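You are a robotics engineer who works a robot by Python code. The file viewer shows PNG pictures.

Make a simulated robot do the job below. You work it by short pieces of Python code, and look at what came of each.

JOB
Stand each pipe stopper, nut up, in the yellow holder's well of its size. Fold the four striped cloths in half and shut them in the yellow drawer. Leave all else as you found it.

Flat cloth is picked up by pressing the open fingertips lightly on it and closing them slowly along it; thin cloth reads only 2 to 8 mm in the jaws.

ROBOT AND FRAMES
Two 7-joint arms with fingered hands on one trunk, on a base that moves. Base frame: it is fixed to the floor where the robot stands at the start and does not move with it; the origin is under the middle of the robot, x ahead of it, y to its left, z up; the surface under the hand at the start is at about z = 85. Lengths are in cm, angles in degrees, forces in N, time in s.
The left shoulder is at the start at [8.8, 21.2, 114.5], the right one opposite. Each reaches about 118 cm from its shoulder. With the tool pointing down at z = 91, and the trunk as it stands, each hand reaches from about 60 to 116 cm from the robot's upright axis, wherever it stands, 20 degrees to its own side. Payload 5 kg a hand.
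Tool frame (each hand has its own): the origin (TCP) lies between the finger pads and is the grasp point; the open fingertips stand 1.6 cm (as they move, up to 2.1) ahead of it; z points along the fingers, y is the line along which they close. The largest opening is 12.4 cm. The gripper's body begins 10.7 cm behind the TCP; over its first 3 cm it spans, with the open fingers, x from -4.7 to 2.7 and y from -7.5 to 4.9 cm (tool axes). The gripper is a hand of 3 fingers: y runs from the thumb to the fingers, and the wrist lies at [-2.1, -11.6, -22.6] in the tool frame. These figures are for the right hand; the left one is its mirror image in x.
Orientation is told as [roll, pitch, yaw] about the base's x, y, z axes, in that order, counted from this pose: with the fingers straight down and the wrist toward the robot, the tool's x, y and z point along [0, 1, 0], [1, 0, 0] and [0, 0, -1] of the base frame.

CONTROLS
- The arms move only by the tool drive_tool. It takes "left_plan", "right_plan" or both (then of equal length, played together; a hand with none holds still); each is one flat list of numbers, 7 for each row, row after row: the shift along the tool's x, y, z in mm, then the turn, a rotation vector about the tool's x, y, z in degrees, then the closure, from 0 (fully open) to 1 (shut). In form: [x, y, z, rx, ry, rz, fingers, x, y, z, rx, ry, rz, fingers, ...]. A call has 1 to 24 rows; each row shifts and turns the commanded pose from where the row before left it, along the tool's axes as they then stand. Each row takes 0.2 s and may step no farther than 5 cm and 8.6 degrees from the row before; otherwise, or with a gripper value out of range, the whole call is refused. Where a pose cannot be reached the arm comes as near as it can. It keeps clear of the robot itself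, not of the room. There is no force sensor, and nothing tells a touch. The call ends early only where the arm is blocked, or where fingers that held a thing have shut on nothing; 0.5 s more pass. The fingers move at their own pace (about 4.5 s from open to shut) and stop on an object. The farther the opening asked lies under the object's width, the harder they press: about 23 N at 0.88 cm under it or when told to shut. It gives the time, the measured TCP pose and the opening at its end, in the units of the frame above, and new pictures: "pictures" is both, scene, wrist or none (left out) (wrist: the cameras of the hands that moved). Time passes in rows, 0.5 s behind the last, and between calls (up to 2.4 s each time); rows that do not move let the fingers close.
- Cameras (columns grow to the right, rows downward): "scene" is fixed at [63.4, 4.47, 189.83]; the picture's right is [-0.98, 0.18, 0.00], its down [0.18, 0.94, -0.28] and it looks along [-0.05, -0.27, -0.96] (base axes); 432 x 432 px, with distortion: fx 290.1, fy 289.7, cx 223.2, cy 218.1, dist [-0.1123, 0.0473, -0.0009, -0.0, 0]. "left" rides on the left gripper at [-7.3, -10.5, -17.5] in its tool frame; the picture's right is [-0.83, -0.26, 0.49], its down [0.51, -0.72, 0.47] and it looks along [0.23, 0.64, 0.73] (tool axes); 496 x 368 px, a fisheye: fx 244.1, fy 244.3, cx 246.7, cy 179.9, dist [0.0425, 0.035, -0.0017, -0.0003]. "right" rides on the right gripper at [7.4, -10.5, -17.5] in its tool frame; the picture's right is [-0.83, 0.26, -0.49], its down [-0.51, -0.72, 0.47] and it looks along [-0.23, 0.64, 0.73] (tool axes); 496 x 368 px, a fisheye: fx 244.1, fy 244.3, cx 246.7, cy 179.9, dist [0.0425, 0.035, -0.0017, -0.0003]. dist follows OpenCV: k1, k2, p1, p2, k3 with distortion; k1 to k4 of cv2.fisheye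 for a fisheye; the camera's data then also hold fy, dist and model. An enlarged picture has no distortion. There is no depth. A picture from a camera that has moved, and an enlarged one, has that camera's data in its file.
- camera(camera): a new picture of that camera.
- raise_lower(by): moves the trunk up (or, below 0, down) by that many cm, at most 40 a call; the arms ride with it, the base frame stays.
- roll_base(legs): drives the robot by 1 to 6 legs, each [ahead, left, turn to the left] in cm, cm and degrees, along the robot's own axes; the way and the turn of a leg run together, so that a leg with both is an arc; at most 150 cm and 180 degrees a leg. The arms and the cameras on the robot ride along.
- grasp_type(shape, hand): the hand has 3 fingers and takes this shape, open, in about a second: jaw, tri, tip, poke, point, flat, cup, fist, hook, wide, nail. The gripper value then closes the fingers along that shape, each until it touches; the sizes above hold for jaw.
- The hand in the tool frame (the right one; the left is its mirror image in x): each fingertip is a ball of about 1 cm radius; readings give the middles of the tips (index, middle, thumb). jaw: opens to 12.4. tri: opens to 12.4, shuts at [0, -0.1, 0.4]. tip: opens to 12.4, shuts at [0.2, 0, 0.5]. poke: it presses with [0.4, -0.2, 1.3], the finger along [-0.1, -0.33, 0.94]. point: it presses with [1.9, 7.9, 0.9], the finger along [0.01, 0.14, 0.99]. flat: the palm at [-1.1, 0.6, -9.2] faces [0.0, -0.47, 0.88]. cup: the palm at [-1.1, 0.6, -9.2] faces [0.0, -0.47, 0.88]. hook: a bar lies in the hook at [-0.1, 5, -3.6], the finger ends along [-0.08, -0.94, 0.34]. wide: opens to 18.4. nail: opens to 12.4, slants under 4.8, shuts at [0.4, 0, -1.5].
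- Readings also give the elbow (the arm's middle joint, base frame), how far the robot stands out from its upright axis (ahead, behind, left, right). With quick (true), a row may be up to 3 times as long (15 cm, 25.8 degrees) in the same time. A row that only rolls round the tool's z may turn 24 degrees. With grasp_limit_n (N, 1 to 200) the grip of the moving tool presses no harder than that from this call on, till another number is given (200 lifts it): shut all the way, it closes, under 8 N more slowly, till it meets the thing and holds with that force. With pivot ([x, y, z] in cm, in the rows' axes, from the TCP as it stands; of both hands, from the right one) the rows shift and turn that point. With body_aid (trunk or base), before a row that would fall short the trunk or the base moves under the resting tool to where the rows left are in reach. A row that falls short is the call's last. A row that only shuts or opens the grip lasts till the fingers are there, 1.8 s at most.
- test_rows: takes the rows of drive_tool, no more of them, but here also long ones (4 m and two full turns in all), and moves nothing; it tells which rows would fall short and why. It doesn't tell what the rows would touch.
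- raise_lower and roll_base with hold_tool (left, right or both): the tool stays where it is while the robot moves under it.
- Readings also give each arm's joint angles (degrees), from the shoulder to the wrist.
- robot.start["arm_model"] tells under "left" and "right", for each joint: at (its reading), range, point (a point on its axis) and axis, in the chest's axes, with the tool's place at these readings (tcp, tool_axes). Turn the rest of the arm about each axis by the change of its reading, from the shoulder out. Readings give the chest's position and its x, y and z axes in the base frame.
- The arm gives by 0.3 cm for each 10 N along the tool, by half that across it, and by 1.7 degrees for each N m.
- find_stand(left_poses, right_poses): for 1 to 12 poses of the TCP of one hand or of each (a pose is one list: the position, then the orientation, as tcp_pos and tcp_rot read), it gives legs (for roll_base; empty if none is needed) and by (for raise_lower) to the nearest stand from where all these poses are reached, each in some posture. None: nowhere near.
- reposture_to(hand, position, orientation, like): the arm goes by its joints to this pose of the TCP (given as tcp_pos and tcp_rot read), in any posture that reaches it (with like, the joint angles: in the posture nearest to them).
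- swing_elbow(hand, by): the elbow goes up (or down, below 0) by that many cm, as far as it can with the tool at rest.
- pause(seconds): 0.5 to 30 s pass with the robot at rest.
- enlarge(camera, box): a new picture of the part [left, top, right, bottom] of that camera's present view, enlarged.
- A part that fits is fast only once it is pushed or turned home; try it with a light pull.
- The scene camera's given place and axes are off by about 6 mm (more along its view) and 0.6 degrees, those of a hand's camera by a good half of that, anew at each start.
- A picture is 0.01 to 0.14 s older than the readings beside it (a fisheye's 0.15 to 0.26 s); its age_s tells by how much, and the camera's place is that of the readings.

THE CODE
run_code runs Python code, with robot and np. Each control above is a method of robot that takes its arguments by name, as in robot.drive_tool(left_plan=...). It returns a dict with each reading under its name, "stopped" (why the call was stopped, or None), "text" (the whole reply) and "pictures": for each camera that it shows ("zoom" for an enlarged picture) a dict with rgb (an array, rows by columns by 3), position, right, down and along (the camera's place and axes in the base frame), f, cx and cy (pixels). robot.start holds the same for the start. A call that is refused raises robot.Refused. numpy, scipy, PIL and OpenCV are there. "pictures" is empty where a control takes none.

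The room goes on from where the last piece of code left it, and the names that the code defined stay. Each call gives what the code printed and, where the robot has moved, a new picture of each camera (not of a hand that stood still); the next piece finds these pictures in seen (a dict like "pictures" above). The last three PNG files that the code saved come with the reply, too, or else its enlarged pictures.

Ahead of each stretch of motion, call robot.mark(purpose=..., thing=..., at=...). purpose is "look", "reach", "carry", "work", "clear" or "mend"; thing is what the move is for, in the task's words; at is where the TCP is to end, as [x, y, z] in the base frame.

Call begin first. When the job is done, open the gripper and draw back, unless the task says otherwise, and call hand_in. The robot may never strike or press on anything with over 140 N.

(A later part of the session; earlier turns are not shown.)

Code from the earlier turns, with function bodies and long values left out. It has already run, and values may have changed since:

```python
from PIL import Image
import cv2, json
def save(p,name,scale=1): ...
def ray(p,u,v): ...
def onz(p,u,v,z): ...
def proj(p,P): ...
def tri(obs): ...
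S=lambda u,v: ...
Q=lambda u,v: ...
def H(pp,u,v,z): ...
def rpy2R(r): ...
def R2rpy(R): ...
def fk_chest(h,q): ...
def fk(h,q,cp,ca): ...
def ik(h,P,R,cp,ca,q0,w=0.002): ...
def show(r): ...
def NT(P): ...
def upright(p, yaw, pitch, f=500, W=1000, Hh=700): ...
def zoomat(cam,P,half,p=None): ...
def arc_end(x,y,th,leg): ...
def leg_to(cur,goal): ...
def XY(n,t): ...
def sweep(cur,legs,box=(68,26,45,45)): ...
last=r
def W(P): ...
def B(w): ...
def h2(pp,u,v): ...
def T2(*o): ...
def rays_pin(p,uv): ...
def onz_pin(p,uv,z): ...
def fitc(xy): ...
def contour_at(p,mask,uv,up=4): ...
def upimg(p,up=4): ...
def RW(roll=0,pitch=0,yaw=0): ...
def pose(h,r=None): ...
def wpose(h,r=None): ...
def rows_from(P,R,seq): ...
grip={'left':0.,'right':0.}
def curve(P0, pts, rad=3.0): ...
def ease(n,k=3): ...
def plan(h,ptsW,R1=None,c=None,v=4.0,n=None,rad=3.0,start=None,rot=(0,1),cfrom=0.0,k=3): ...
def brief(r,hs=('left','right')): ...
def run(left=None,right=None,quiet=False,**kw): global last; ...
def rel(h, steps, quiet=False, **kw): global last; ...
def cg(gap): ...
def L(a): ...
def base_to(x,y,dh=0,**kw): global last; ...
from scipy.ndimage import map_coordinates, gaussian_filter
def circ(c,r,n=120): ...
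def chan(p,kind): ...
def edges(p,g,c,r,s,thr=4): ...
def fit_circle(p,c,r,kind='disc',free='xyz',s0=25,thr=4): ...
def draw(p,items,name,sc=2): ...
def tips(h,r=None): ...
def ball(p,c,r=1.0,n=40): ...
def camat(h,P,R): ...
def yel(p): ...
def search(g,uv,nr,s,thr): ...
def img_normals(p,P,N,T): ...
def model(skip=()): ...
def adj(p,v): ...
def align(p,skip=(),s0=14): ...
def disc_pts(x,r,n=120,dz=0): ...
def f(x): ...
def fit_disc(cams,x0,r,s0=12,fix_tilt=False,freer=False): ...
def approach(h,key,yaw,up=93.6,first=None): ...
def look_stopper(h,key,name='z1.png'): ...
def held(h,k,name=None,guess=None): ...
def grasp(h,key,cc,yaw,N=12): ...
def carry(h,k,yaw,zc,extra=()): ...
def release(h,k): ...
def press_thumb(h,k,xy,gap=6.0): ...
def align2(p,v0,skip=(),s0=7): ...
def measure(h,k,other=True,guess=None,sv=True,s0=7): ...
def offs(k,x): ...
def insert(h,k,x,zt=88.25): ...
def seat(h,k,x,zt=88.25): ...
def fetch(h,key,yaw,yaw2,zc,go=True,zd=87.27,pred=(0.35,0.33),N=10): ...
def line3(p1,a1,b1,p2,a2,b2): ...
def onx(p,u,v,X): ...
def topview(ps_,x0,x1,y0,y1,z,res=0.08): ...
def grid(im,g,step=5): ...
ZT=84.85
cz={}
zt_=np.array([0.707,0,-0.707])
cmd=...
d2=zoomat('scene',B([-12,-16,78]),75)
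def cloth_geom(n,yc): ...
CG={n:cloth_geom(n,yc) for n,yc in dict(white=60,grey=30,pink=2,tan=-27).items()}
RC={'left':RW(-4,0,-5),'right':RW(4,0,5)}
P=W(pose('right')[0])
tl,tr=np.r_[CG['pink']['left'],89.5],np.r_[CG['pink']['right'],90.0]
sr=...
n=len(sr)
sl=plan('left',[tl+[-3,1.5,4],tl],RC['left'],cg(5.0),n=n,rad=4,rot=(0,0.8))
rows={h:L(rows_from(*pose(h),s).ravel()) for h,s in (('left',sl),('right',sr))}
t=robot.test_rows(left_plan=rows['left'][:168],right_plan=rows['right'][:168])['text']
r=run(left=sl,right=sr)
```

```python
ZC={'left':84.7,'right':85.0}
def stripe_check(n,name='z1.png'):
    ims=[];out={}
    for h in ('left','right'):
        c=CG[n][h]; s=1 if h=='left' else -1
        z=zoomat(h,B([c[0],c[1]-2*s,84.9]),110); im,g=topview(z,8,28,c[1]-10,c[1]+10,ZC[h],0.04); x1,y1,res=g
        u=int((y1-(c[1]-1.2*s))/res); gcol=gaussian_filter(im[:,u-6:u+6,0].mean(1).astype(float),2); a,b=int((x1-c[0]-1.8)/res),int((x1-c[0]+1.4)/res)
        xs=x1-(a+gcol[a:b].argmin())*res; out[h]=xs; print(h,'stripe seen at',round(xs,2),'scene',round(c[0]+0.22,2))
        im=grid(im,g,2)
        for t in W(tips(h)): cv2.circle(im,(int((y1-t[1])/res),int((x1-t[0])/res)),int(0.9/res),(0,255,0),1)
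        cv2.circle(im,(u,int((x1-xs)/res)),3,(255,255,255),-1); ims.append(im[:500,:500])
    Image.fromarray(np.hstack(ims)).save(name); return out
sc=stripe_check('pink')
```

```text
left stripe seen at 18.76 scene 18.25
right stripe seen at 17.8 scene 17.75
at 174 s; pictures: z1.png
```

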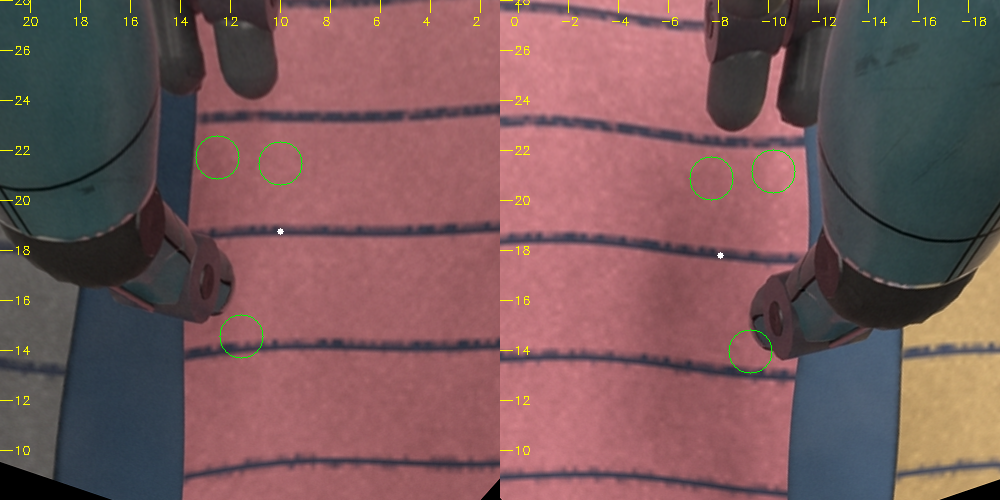

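```python
def both(pl,pr,c=None,Rs=None,**kw):
    Rs=Rs or {'left':None,'right':None}
    n=max(len(plan('left',pl,Rs['left'],c,**kw)),len(plan('right',pr,Rs['right'],c,**kw))); kw['n']=n
    return plan('left',pl,Rs['left'],c,**kw),plan('right',pr,Rs['right'],c,**kw)
aim={'left':np.array([18.35,11.1,86.15]),'right':np.array([17.75,-9.0,86.6])}
robot.mark(purpose='reach',thing='pink striped cloth',at=L(B(aim['right'])))
sl,sr=both([aim['left']+[0,0,1.5],aim['left']],[aim['right']+[0,0,1.5],aim['right']],Rs=RC,v=0.9,rad=0.7)
r=run(left=sl,right=sr)
for h in aim: print(h,'give',W(pose(h)[0])-aim[h],W(tips(h))[:,2])
save(zoomat('right',pose('left')[0],40),'z1.png',1.6); save(zoomat('left',pose('right')[0],40),'z2.png',1.6)
```

```text
left W [18.4  11.   86.28] [-4.3  0.1 -4.7] gap 4.76 elbow [-33.  34. 110.] t 175.7
right W [17.75 -9.01 86.65] [3.9 0.1 5.2] gap 4.84 elbow [-37. -21. 106.] t 175.7
left give [ 0.05 -0.1   0.13] [85.74 85.75 85.91]
right give [ 0.   -0.01  0.05] [86.24 86.07 86.25]
at 176 s; pictures: scene, right, left, z1.png, z2.png
```

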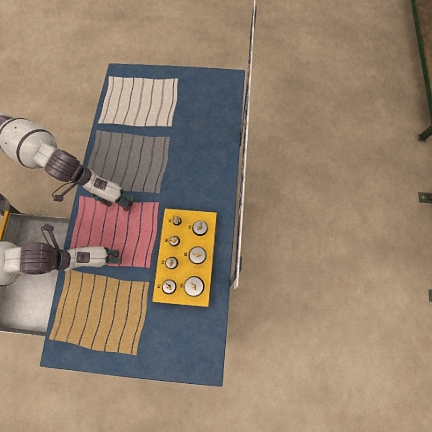

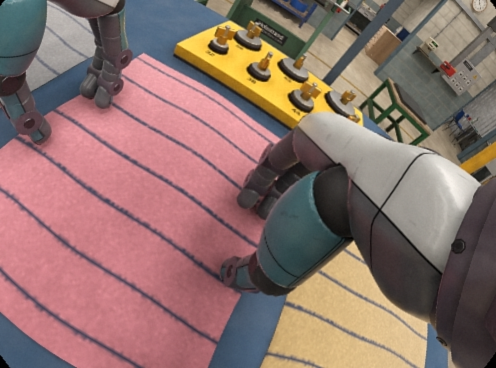

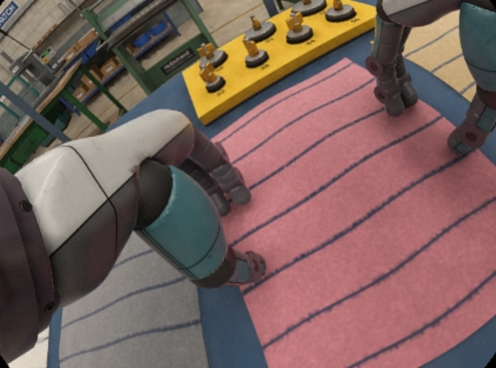

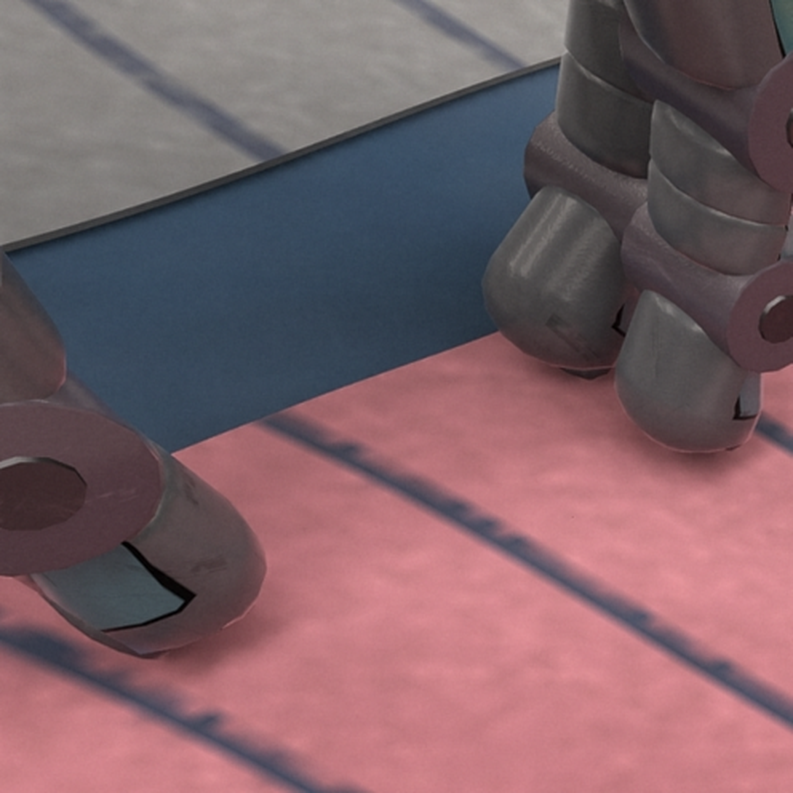

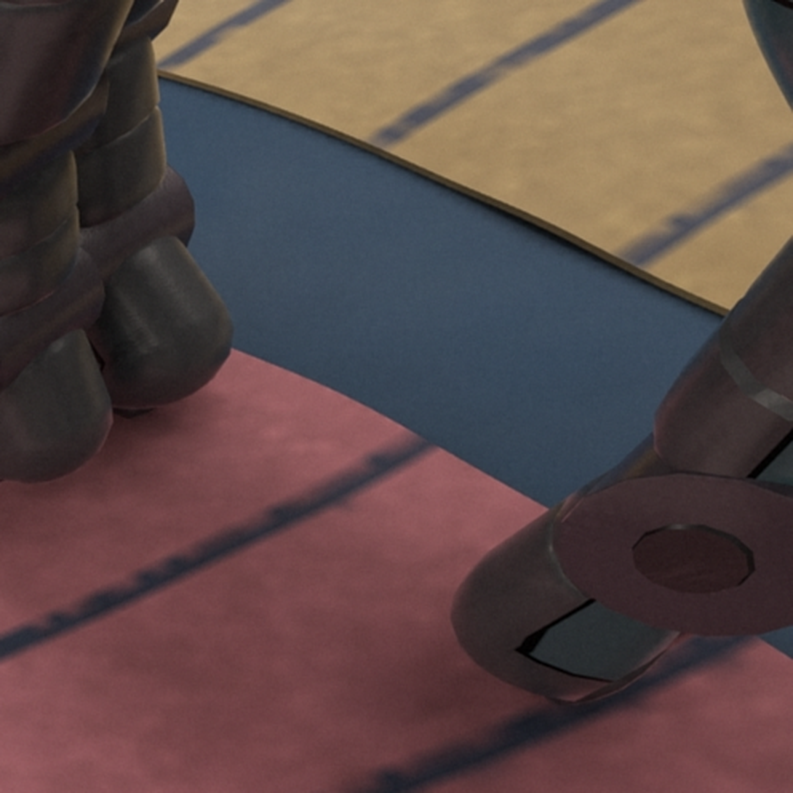

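```python
def rel2(steps,quiet=False,**kw):
    # steps: list of ((dx,dy,dz) left,(dx,dy,dz) right,closure)
    global last
    pl={}
    for i,h in enumerate(('left','right')):
        R=pose(h)[1]; pl[h+'_plan']=[float(x) for s in steps for x in [*(R.T@(B(np.array(s[i],float))-B(np.zeros(3)))*10),0,0,0,s[2]]]
    r=robot.drive_tool(**pl,**kw); last=r; grip['left']=grip['right']=steps[-1][2]
    if not quiet or r['stopped']: brief(r)
    return r
O=(0,0,0)
r=rel2([((0,0,-0.12),(0,0,-0.2),grip['left']),(O,O,1.0),(O,O,1.0)],grasp_limit_n=200)
print(last['left_fingertips'],last['right_fingertips'])
save(zoomat('right',pose('left')[0],55),'z1.png',1.6); save(zoomat('left',pose('right')[0],55),'z2.png',1.6)
```

```text
STOPPED stopped in row 3 (left hand): the held thing left the tool; the commanded pose is now the measured one
left W [18.43 11.1  86.21] [-4.2 -0.2 -4.7] gap 0.0 elbow [-33.  34. 110.] t 180.9
right W [17.72 -9.02 86.51] [3.8 0.1 4.8] gap 0.03 elbow [-37. -20. 106.] t 180.9
[[-0.66, -0.22, 0.29], [1.57, 1.67, 0.4], [0.79, 0.28, 0.02]] [[1.29, -0.53, 0.25], [-1.49, 2.26, 0.31], [-0.46, 0.81, -0.19]]
at 181 s; pictures: scene, right, left, z1.png, z2.png
```

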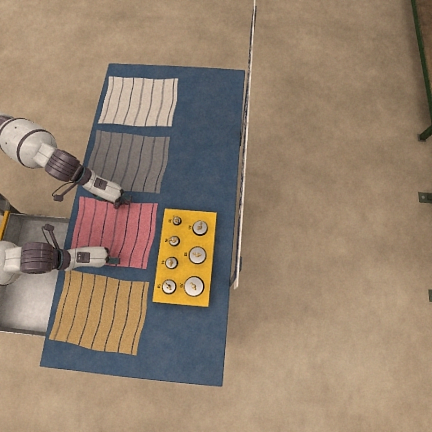

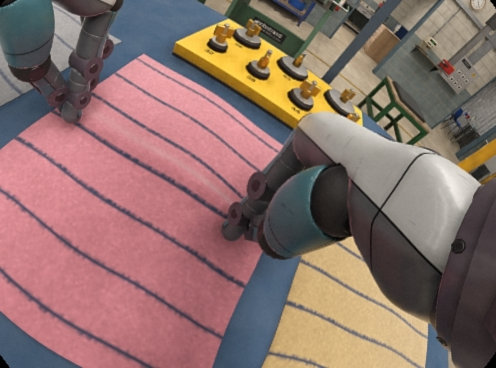

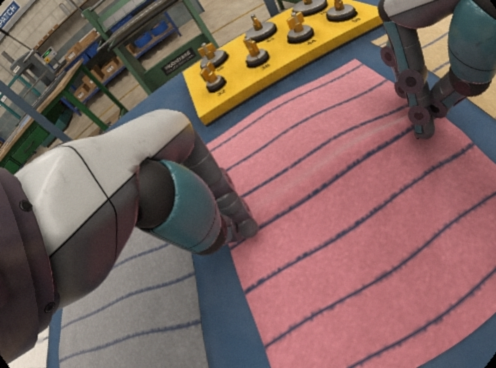

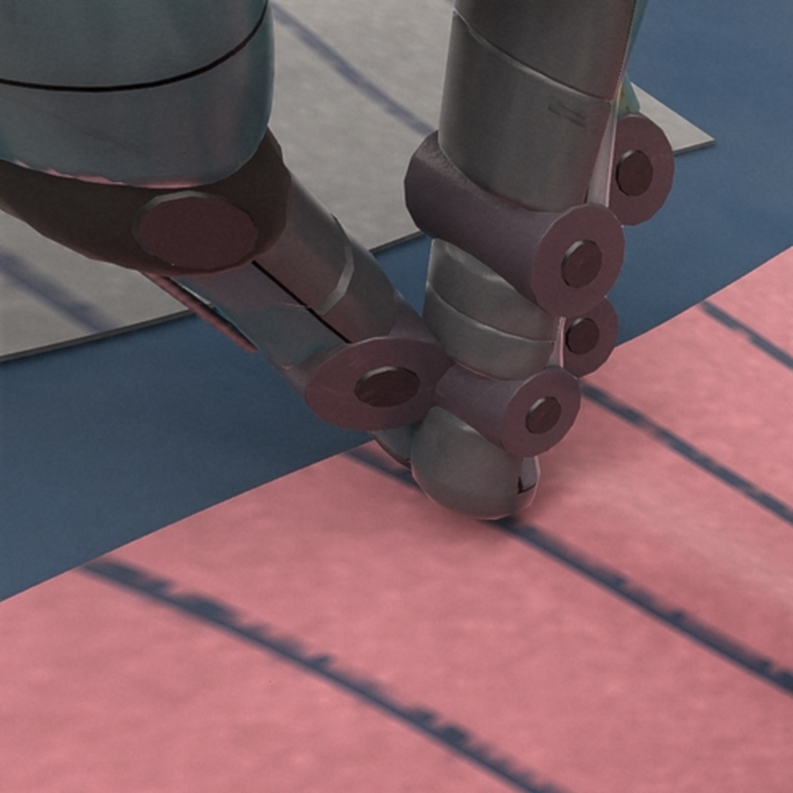

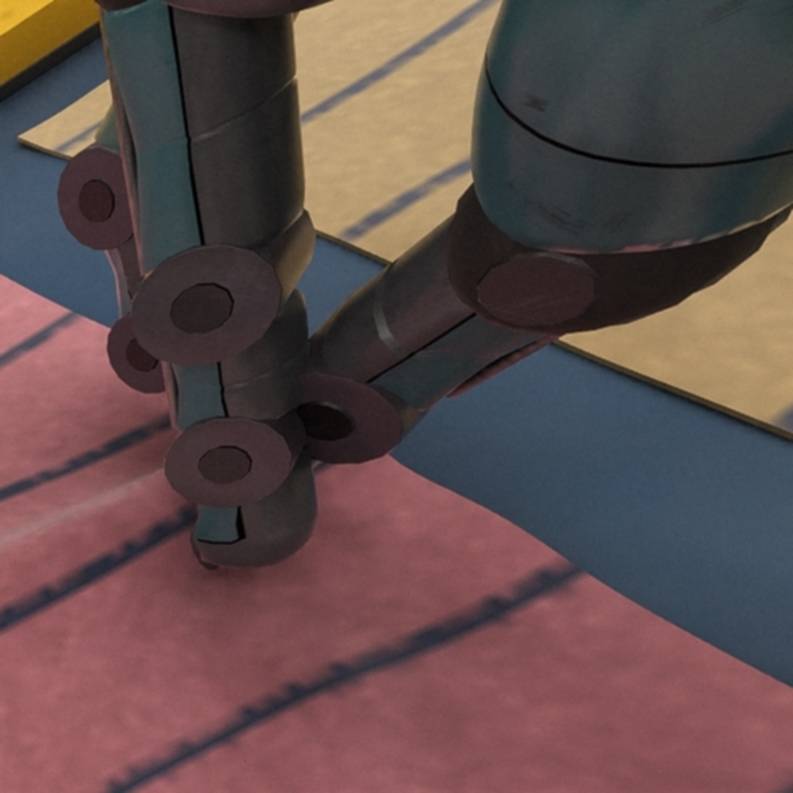

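```python
robot.mark(purpose='mend',thing='pink striped cloth',at=L(B([17.7,-9,89])))
r=rel2([((0,0,1.0),(0,0,1.0),1.0),((0,0,1.2),(0,0,1.2),cg(2.0))])
for h in ('left','right'):
    r=robot.grasp_type(shape='tip',hand=h); last=r; grip[h]=0.; print(r[h+'_fingertips'],r[h+'_finger_gap'],r['time_s'])
brief(last)
z=zoomat('scene',B([17,2,ZT]),62); Image.fromarray(grid(*topview(z,-2,38,-17,21,ZT,0.05))).save('z1.png')
```

```text
left W [18.4  11.08 88.46] [-4.3 -0.2 -4.7] gap 2.07 elbow [-33.  35. 110.] t 182.5
right W [17.78 -9.03 88.75] [3.8 0.2 4.8] gap 1.99 elbow [-37. -21. 106.] t 182.5
[[-0.01, 6.66, 0.54], [1.34, -0.47, -5.24], [-0.02, -7.15, 0.34]] 11.23 183.4
[[0.08, 6.97, 0.38], [-1.29, -0.53, -5.24], [0.0, -7.14, 0.17]] 11.34 184.3
left W [18.4  11.07 88.42] [-4.3 -0.1 -4.7] gap 11.79 elbow [-33.  35. 110.] t 184.3
right W [17.78 -9.03 88.77] [3.8 0.3 4.8] gap 11.34 elbow [-37. -21. 106.] t 184.3
at 184 s; pictures: scene, right, left, z1.png
```

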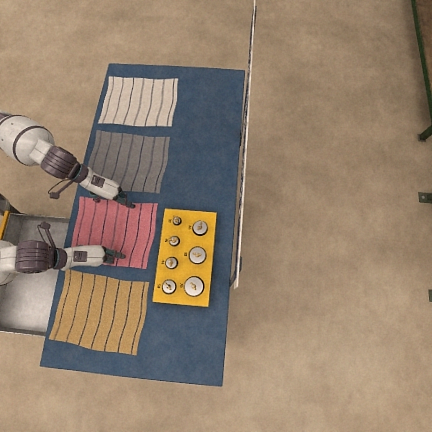

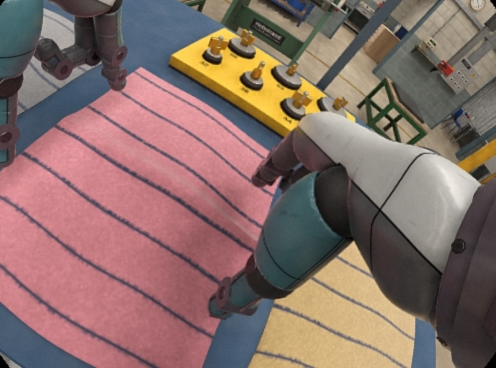

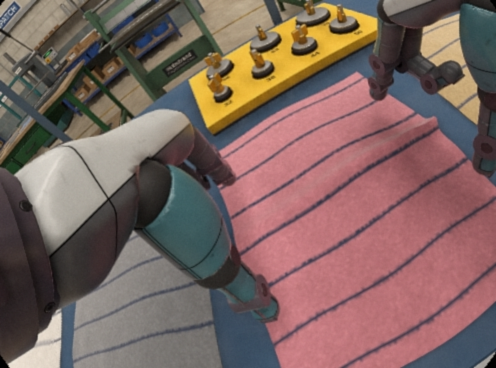

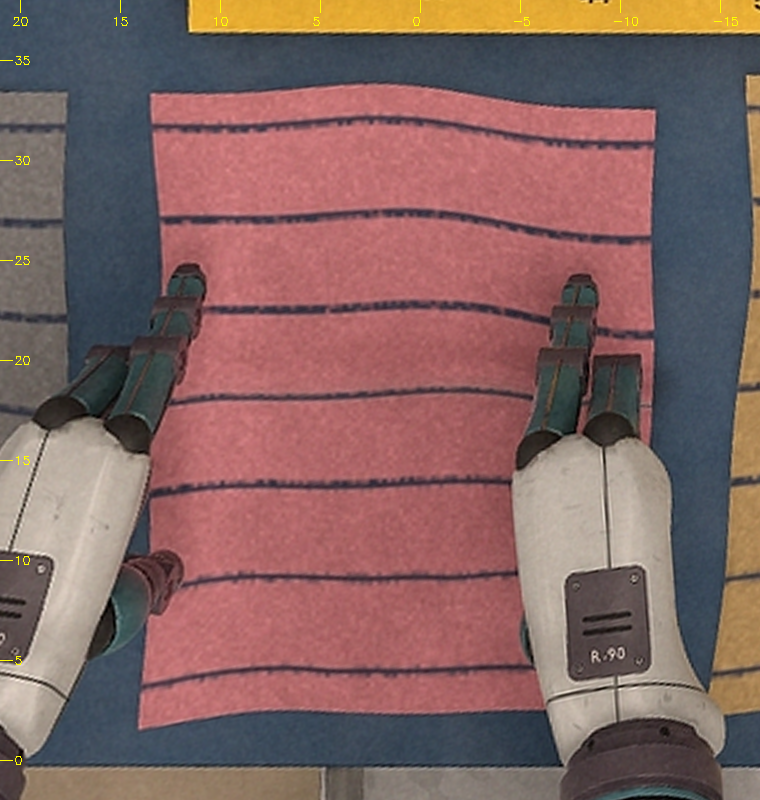

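```python
aim={'left':np.array([18.1,11.3,86.0]),'right':np.array([17.2,-9.2,86.4])}
RC={'left':RW(-4,1.0,-5),'right':RW(4,1.0,5)}
sl,sr=both([aim['left']+[0,0,1.3]],[aim['right']+[0,0,1.3]],cg(5.0),Rs=RC,v=0.4)
sl+=[sl[-1]];sr+=[sr[-1]]
r=run(left=sl,right=sr)
for h in aim: print(h,last[h+'_fingertips'],W(tips(h))[:,2])
save(zoomat('right',pose('left')[0],45),'z1.png',1.6); save(zoomat('left',pose('right')[0],45),'z2.png',1.6)
```

```text
left W [18.12 11.27 87.34] [-4.   0.9 -5.2] gap 4.98 elbow [-33.  35. 110.] t 188.9
right W [17.22 -9.24 87.69] [3.8 0.8 4.8] gap 4.9 elbow [-37. -21. 106.] t 188.9
left [[-0.18, 3.4, 0.44], [1.33, -0.49, -5.71], [0.05, -3.56, 0.42]] [86.86 92.95 86.97]
right [[0.02, 3.53, 0.43], [-1.33, -0.42, -5.66], [0.01, -3.54, 0.31]] [87.21 93.25 87.43]
at 189 s; pictures: scene, right, left, z1.png, z2.png
```

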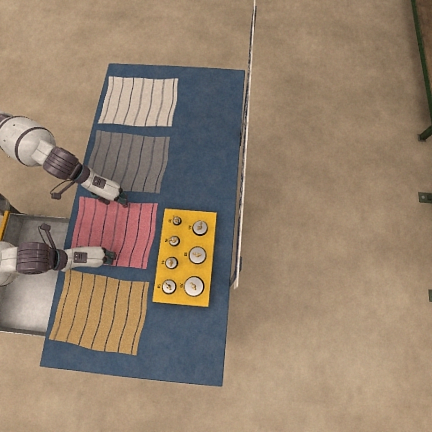

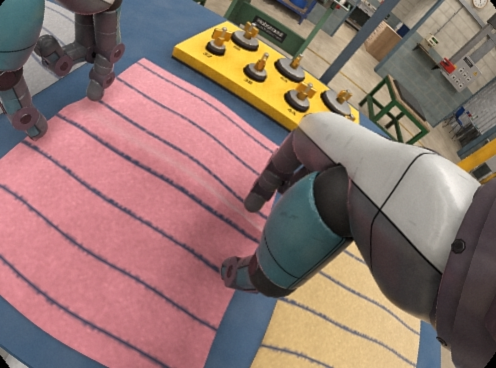

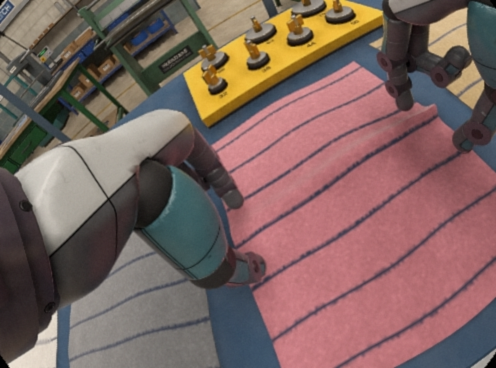

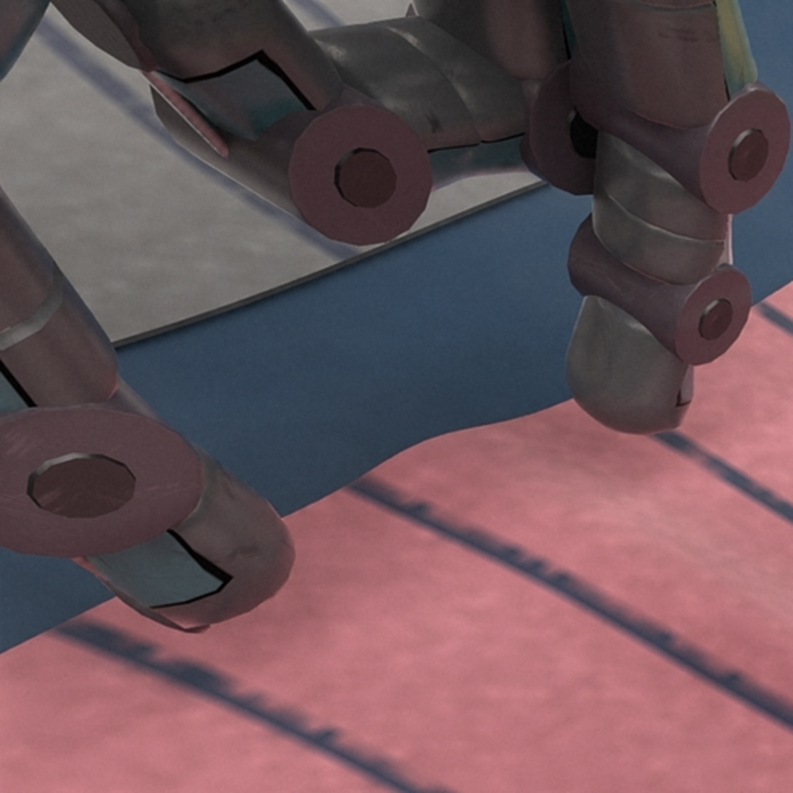

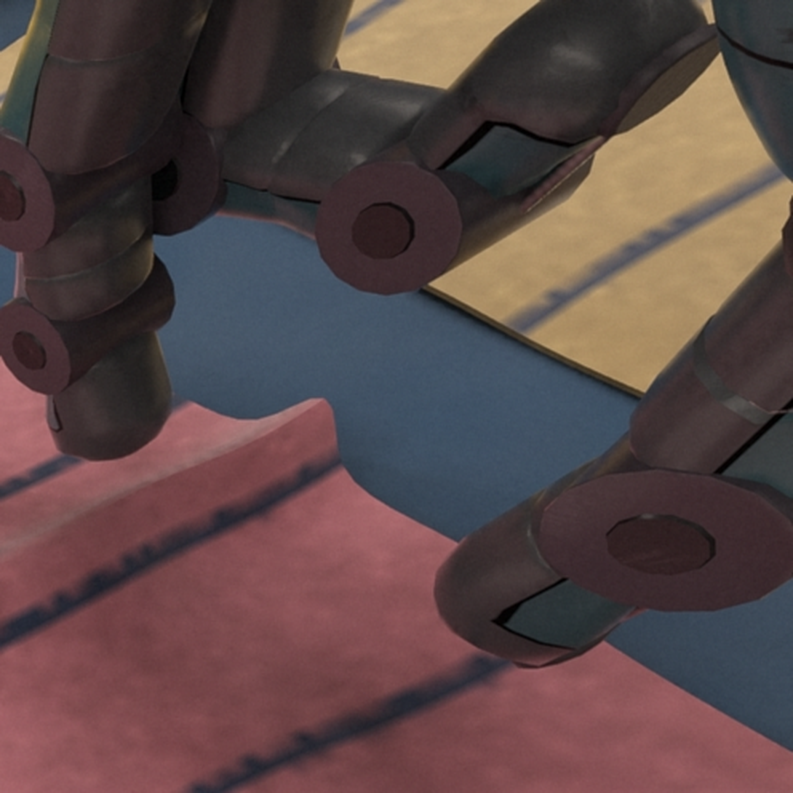

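```python
aim={'left':np.array([18.1,11.3,85.85]),'right':np.array([17.2,-9.2,86.08])}
RC={'left':RW(-4,-0.8,-5),'right':RW(4,-0.8,5)}
robot.mark(purpose='reach',thing='pink striped cloth',at=L(B(aim['right'])))
sl,sr=both([aim['left']],[aim['right']],Rs=RC,v=0.45,rot=(0,0.6),k=2)
r=run(left=sl,right=sr)
for h in aim: print(h,'give',W(pose(h)[0])-aim[h],last[h+'_fingertips'],W(tips(h))[:,2])
r=rel2([(O,O,cg(2.5))])
for h in aim: print(h,'give',W(pose(h)[0])-aim[h],last[h+'_fingertips'],W(tips(h))[:,2])
save(zoomat('right',pose('left')[0],45),'z1.png',1.6); save(zoomat('left',pose('right')[0],45),'z2.png',1.6)
```

```text
left W [18.02 11.3  86.18] [-3.8 -0.8 -4.9] gap 4.96 elbow [-34.  35. 109.] t 190.3
right W [17.08 -9.22 86.48] [ 4.3 -0.5  5.4] gap 4.9 elbow [-38. -21. 105.] t 190.3
left give [-0.08 -0.    0.33] [[-0.18, 3.4, 0.44], [1.33, -0.49, -5.71], [0.05, -3.56, 0.42]] [85.8  91.78 85.71]
right give [-0.12 -0.02  0.4 ] [[0.02, 3.53, 0.43], [-1.33, -0.42, -5.66], [0.01, -3.45, 0.29]] [86.08 92.02 86.16]
left W [18.11 11.31 86.09] [-3.8 -0.9 -4.9] gap 1.82 elbow [-34.  35. 109.] t 192.0
right W [17.18 -9.13 86.34] [ 4.3 -0.8  5.3] gap 1.4 elbow [-38. -21. 105.] t 192.0
left give [0.01 0.01 0.24] [[-0.46, 0.98, 0.19], [1.29, -0.41, -6.46], [-0.13, -1.11, -0.04]] [85.95 92.44 86.12]
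right give [-0.02  0.07  0.26] [[0.48, 0.99, 0.28], [-1.32, -0.33, -7.02], [0.05, -1.03, 0.09]] [86.11 93.24 86.24]
at 192 s; pictures: scene, right, left, z1.png, z2.png
```

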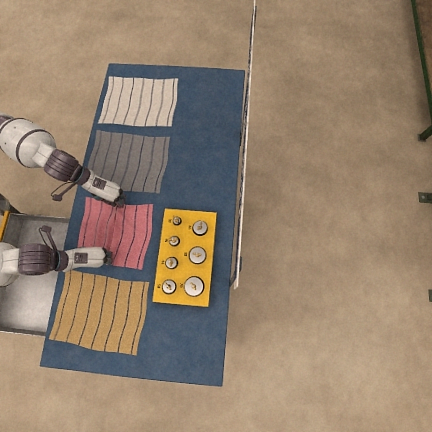

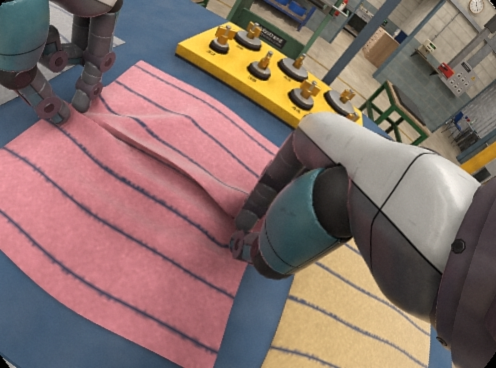

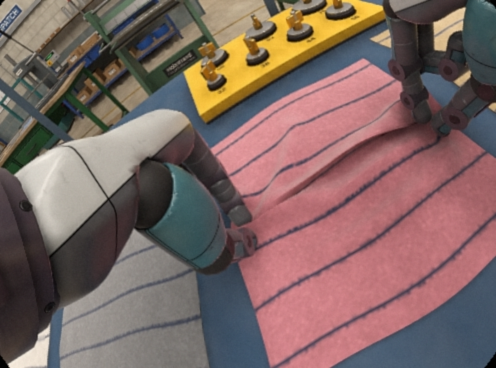

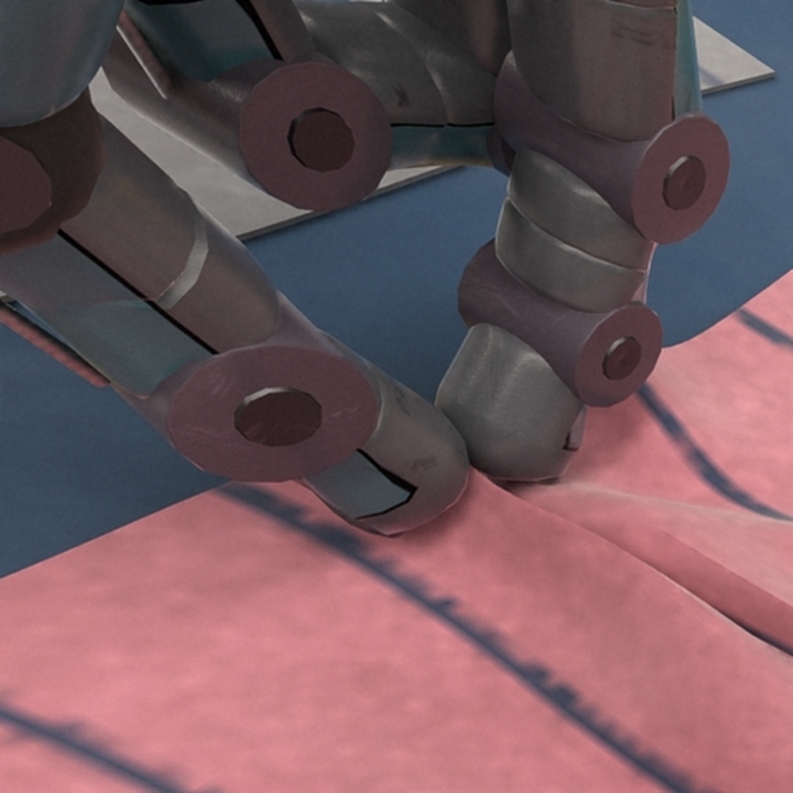

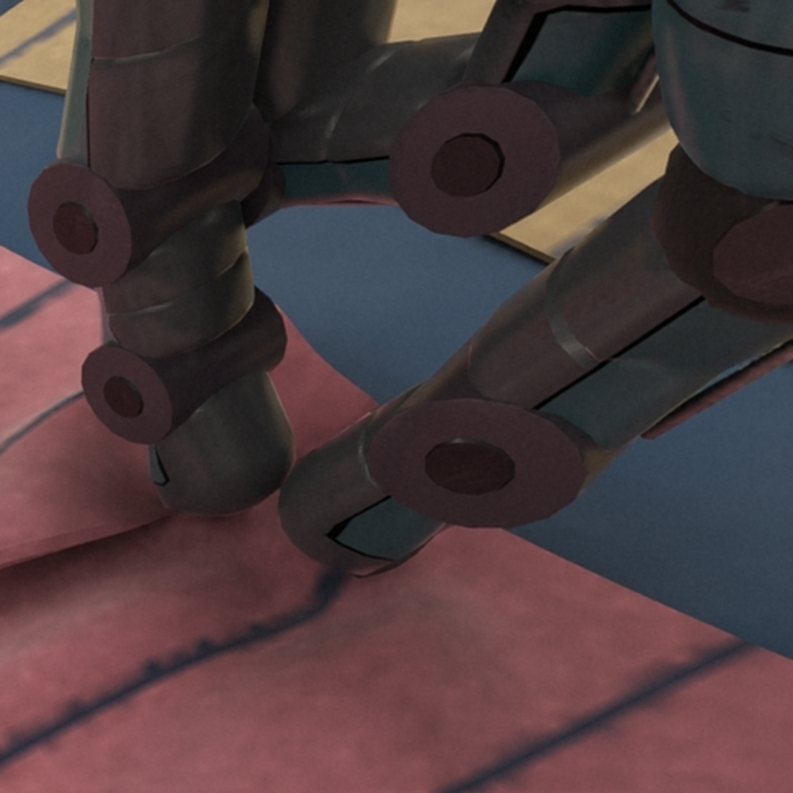

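```python
robot.mark(purpose='mend',thing='pink striped cloth',at=L(B([17.2,-9.2,87.3])))
r=rel2([((0,0,0.05),(0,0,0.05),cg(6.5))])
for h in aim: print(h,last[h+'_fingertips'],W(tips(h))[:,2])
r=rel2([((0,0,0.7),(0,0,0.7),cg(6.5)),((0,0,0.5),(0,0,0.5),cg(6.5))])
z=zoomat('scene',B([17,2,ZT]),62); Image.fromarray(grid(*topview(z,-2,38,-17,21,ZT,0.05))).save('z3.png')
save(zoomat('right',pose('left')[0],70),'z1.png',1.6); save(zoomat('left',pose('right')[0],70),'z2.png',1.6)
```

```text
left W [17.95 11.32 86.15] [-3.7 -0.5 -4.9] gap 5.6 elbow [-33.  35. 109.] t 194.0
right W [17.01 -9.14 86.4 ] [ 4.3 -0.4  5.3] gap 4.31 elbow [-38. -21. 105.] t 194.0
left [[-0.05, 3.42, 0.47], [1.31, -0.5, -6.17], [-0.04, -4.1, 0.37]] [85.71 92.22 85.75]
right [[0.26, 2.4, 0.32], [-1.27, -0.44, -6.45], [0.08, -2.73, 0.23]] [86.12 92.73 86.16]
left W [18.06 11.28 87.06] [-3.8 -0.8 -4.9] gap 6.19 elbow [-33.  35. 109.] t 195.7
right W [17.14 -9.23 87.38] [ 4.3 -0.7  5.3] gap 6.24 elbow [-38. -21. 105.] t 195.7
at 196 s; pictures: scene, right, left, z3.png, z1.png, z2.png
```

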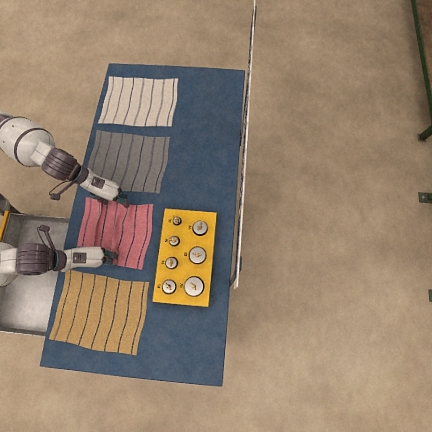

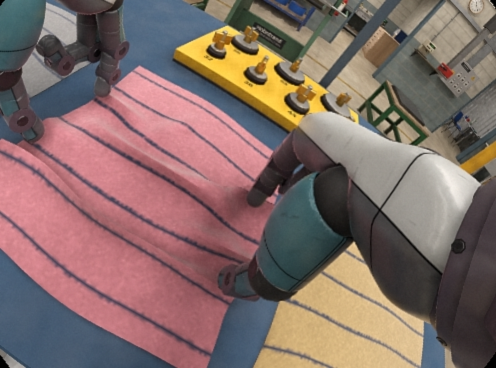

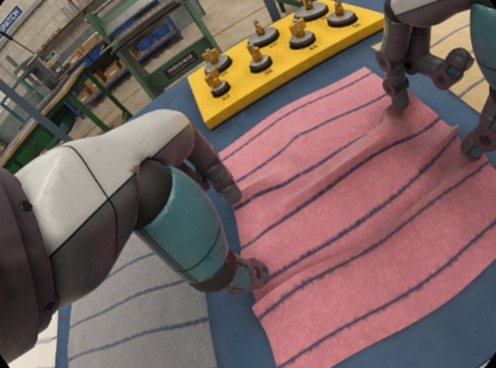

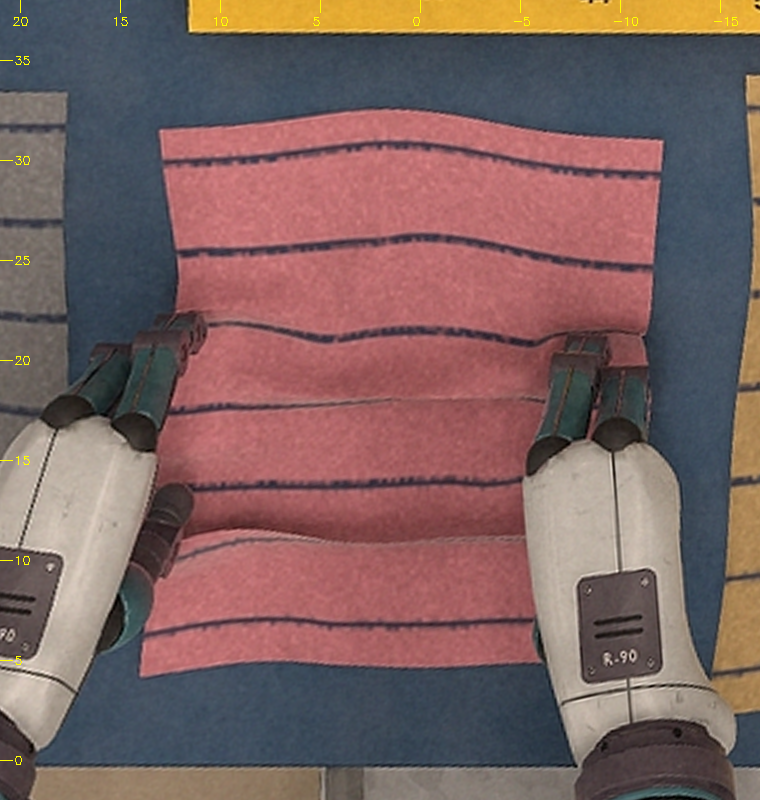

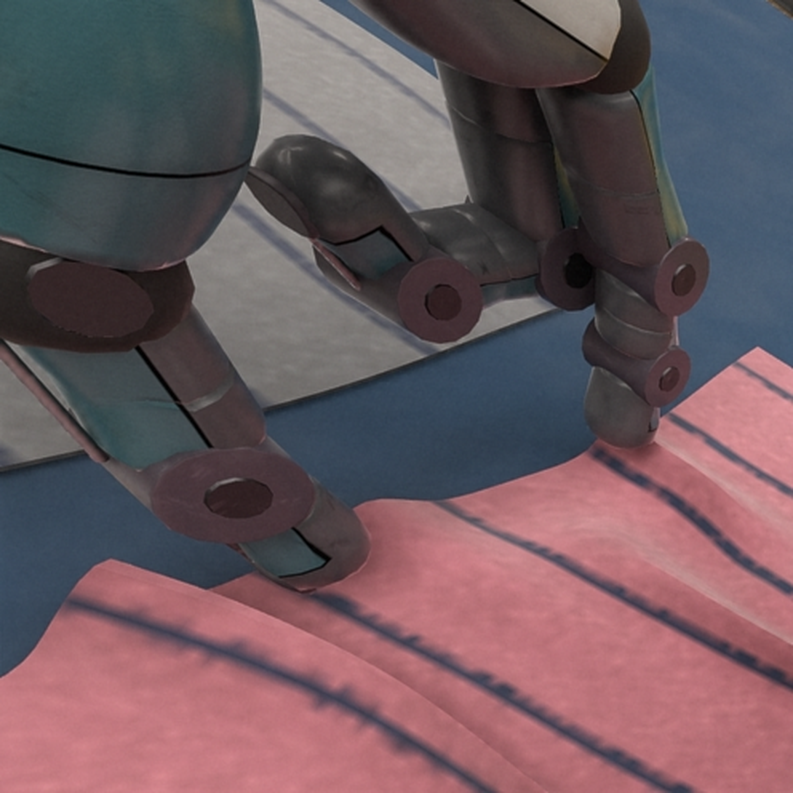

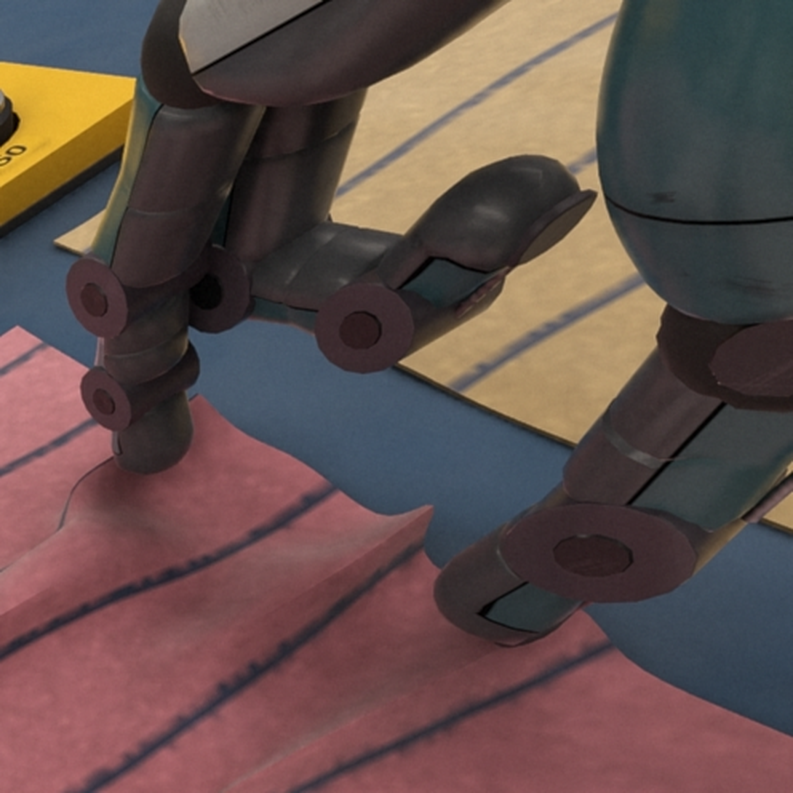

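```python
r=rel2([((0,0,0.4),(0.4,0,0.4),cg(2.9)),(O,O,cg(2.9))])
for h in aim: print(h,last[h+'_fingertips'],W(tips(h))[:,2])
sc=stripe_check('pink','z3.png')
save(zoomat('right',pose('left')[0],50),'z1.png',1.6); save(zoomat('left',pose('right')[0],50),'z2.png',1.6)
```

```text
left W [18.11 11.26 87.53] [-3.8 -0.8 -4.9] gap 4.31 elbow [-33.  35. 109.] t 196.5
right W [17.56 -9.2  87.77] [ 4.3 -0.7  5.3] gap 3.53 elbow [-37. -21. 105.] t 196.5
left [[-0.16, 2.99, 0.49], [1.32, -0.37, -5.69], [-0.01, -3.08, 0.37]] [87.09 93.11 87.12]
right [[0.12, 2.76, 0.46], [-1.3, -0.46, -5.69], [0.0, -2.66, 0.44]] [87.35 93.34 87.3 ]
left stripe seen at 18.48 scene 18.25
right stripe seen at 17.8 scene 17.75
at 197 s; pictures: scene, right, left, z3.png, z1.png, z2.png
```

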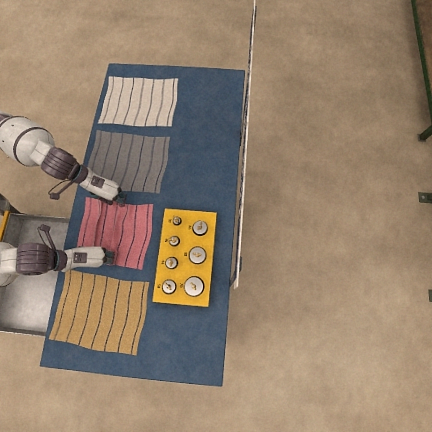

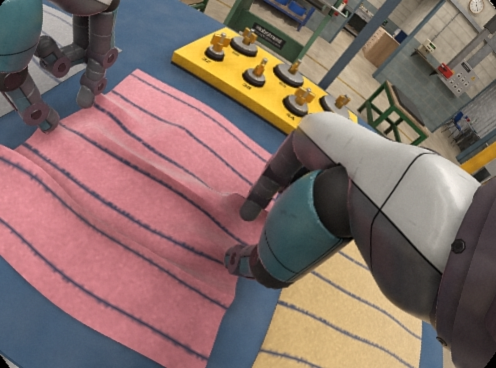

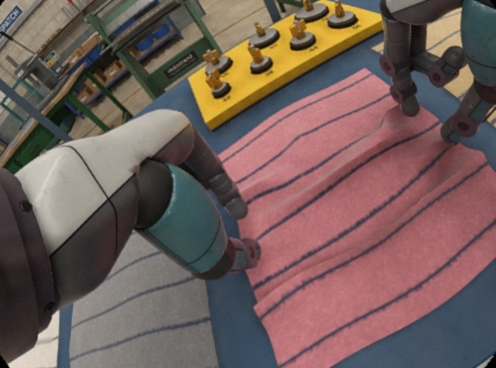

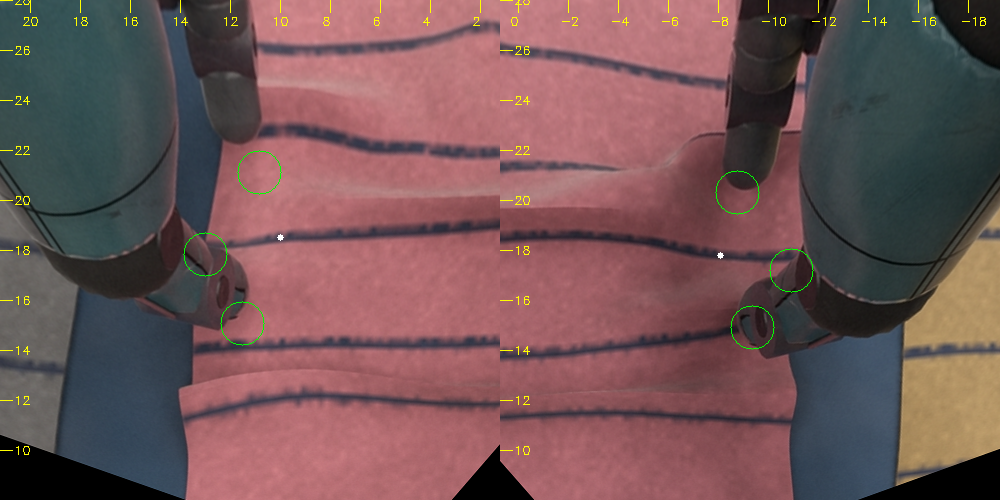

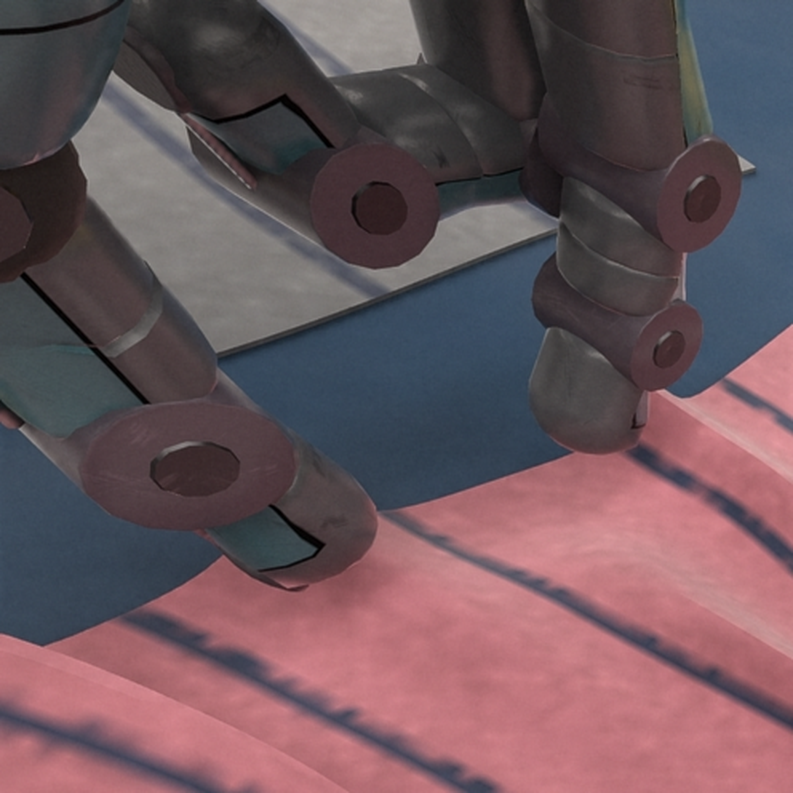

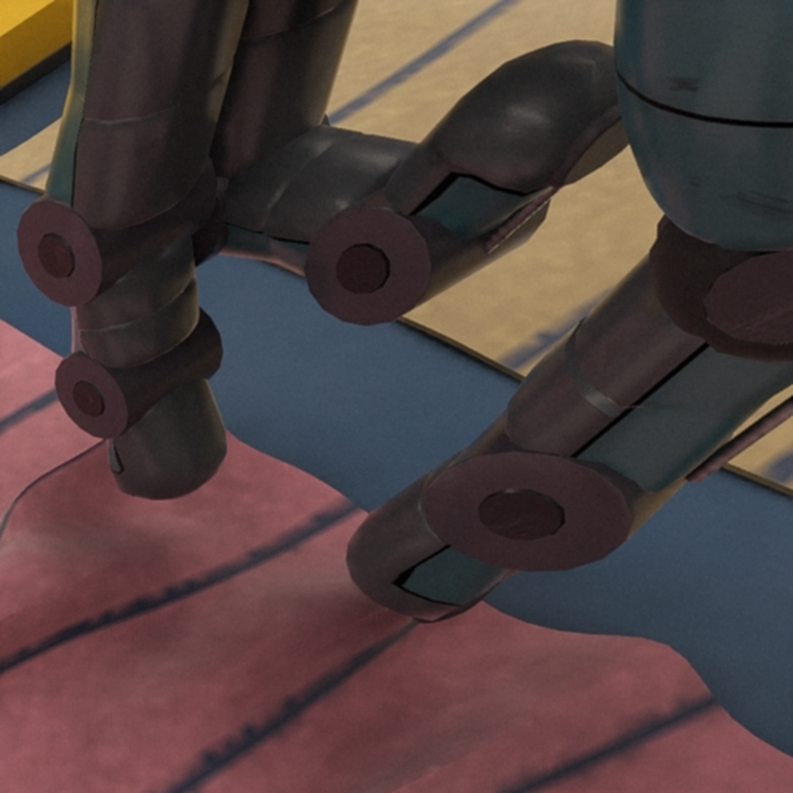

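```python
aim={'left':np.array([17.8,10.6,86.0]),'right':np.array([17.65,-8.9,86.3])}
robot.mark(purpose='reach',thing='pink striped cloth',at=L(B(aim['right'])))
sl,sr=both([aim['left']+[0,0,1.1],aim['left']],[aim['right']+[0,0,1.1],aim['right']],Rs=RC,v=0.45,rad=0.4,rot=(0,0.6),k=2)
r=run(left=sl,right=sr)
for h in aim: print(h,'give',W(pose(h)[0])-aim[h],last[h+'_fingertips'],W(tips(h))[:,2])
save(zoomat('right',pose('left')[0],40),'a1.png',1.2); save(zoomat('left',pose('right')[0],40),'a2.png',1.2)
r=rel2([(O,O,cg(2.5)),(O,O,cg(2.1)),(O,O,cg(1.7)),(O,O,cg(1.3))])
for h in aim: print(h,'give',W(pose(h)[0])-aim[h],last[h+'_fingertips'],W(tips(h))[:,2])
def pair(name,half=40):
    a=zoomat('right',pose('left')[0],half)['rgb']; b=zoomat('left',pose('right')[0],half)['rgb']
    Image.fromarray(np.hstack([a,b])).resize((1240,620),Image.LANCZOS).save(name)
Image.fromarray(np.hstack([np.array(Image.open('a1.png')),np.array(Image.open('a2.png'))])).save('z1.png')
pair('z2.png')
```

```text
left W [17.7  10.61 86.14] [-4.3 -0.8 -4.9] gap 2.74 elbow [-34.  35. 109.] t 199.0
right W [17.54 -8.93 86.5 ] [ 3.8 -0.7  4.7] gap 2.94 elbow [-37. -21. 105.] t 199.0
left give [-0.1   0.01  0.14] [[-0.18, 2.42, 0.5], [1.32, -0.37, -5.69], [-0.03, -2.57, 0.31]] [85.69 91.71 85.8 ]
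right give [-0.11 -0.03  0.2 ] [[0.08, 2.51, 0.51], [-1.21, -0.52, -5.6], [0.02, -2.6, 0.33]] [86.03 92.   86.14]
left W [17.79 10.64 86.05] [-4.3 -1.  -4.9] gap 0.7 elbow [-34.  34. 109.] t 201.4
right W [17.55 -8.89 86.41] [ 3.8 -0.7  4.8] gap 0.9 elbow [-37. -20. 105.] t 201.4
left give [-0.01  0.04  0.05] [[-0.41, 0.95, 0.41], [1.31, -0.5, -6.26], [0.01, -1.05, 0.27]] [85.69 92.18 85.76]
right give [-0.1   0.01  0.11] [[0.34, 1.15, 0.49], [-1.18, -0.43, -6.33], [0.14, -1.13, 0.29]] [85.96 92.64 86.12]
at 202 s; pictures: scene, right, left, a2.png, z1.png, z2.png
```

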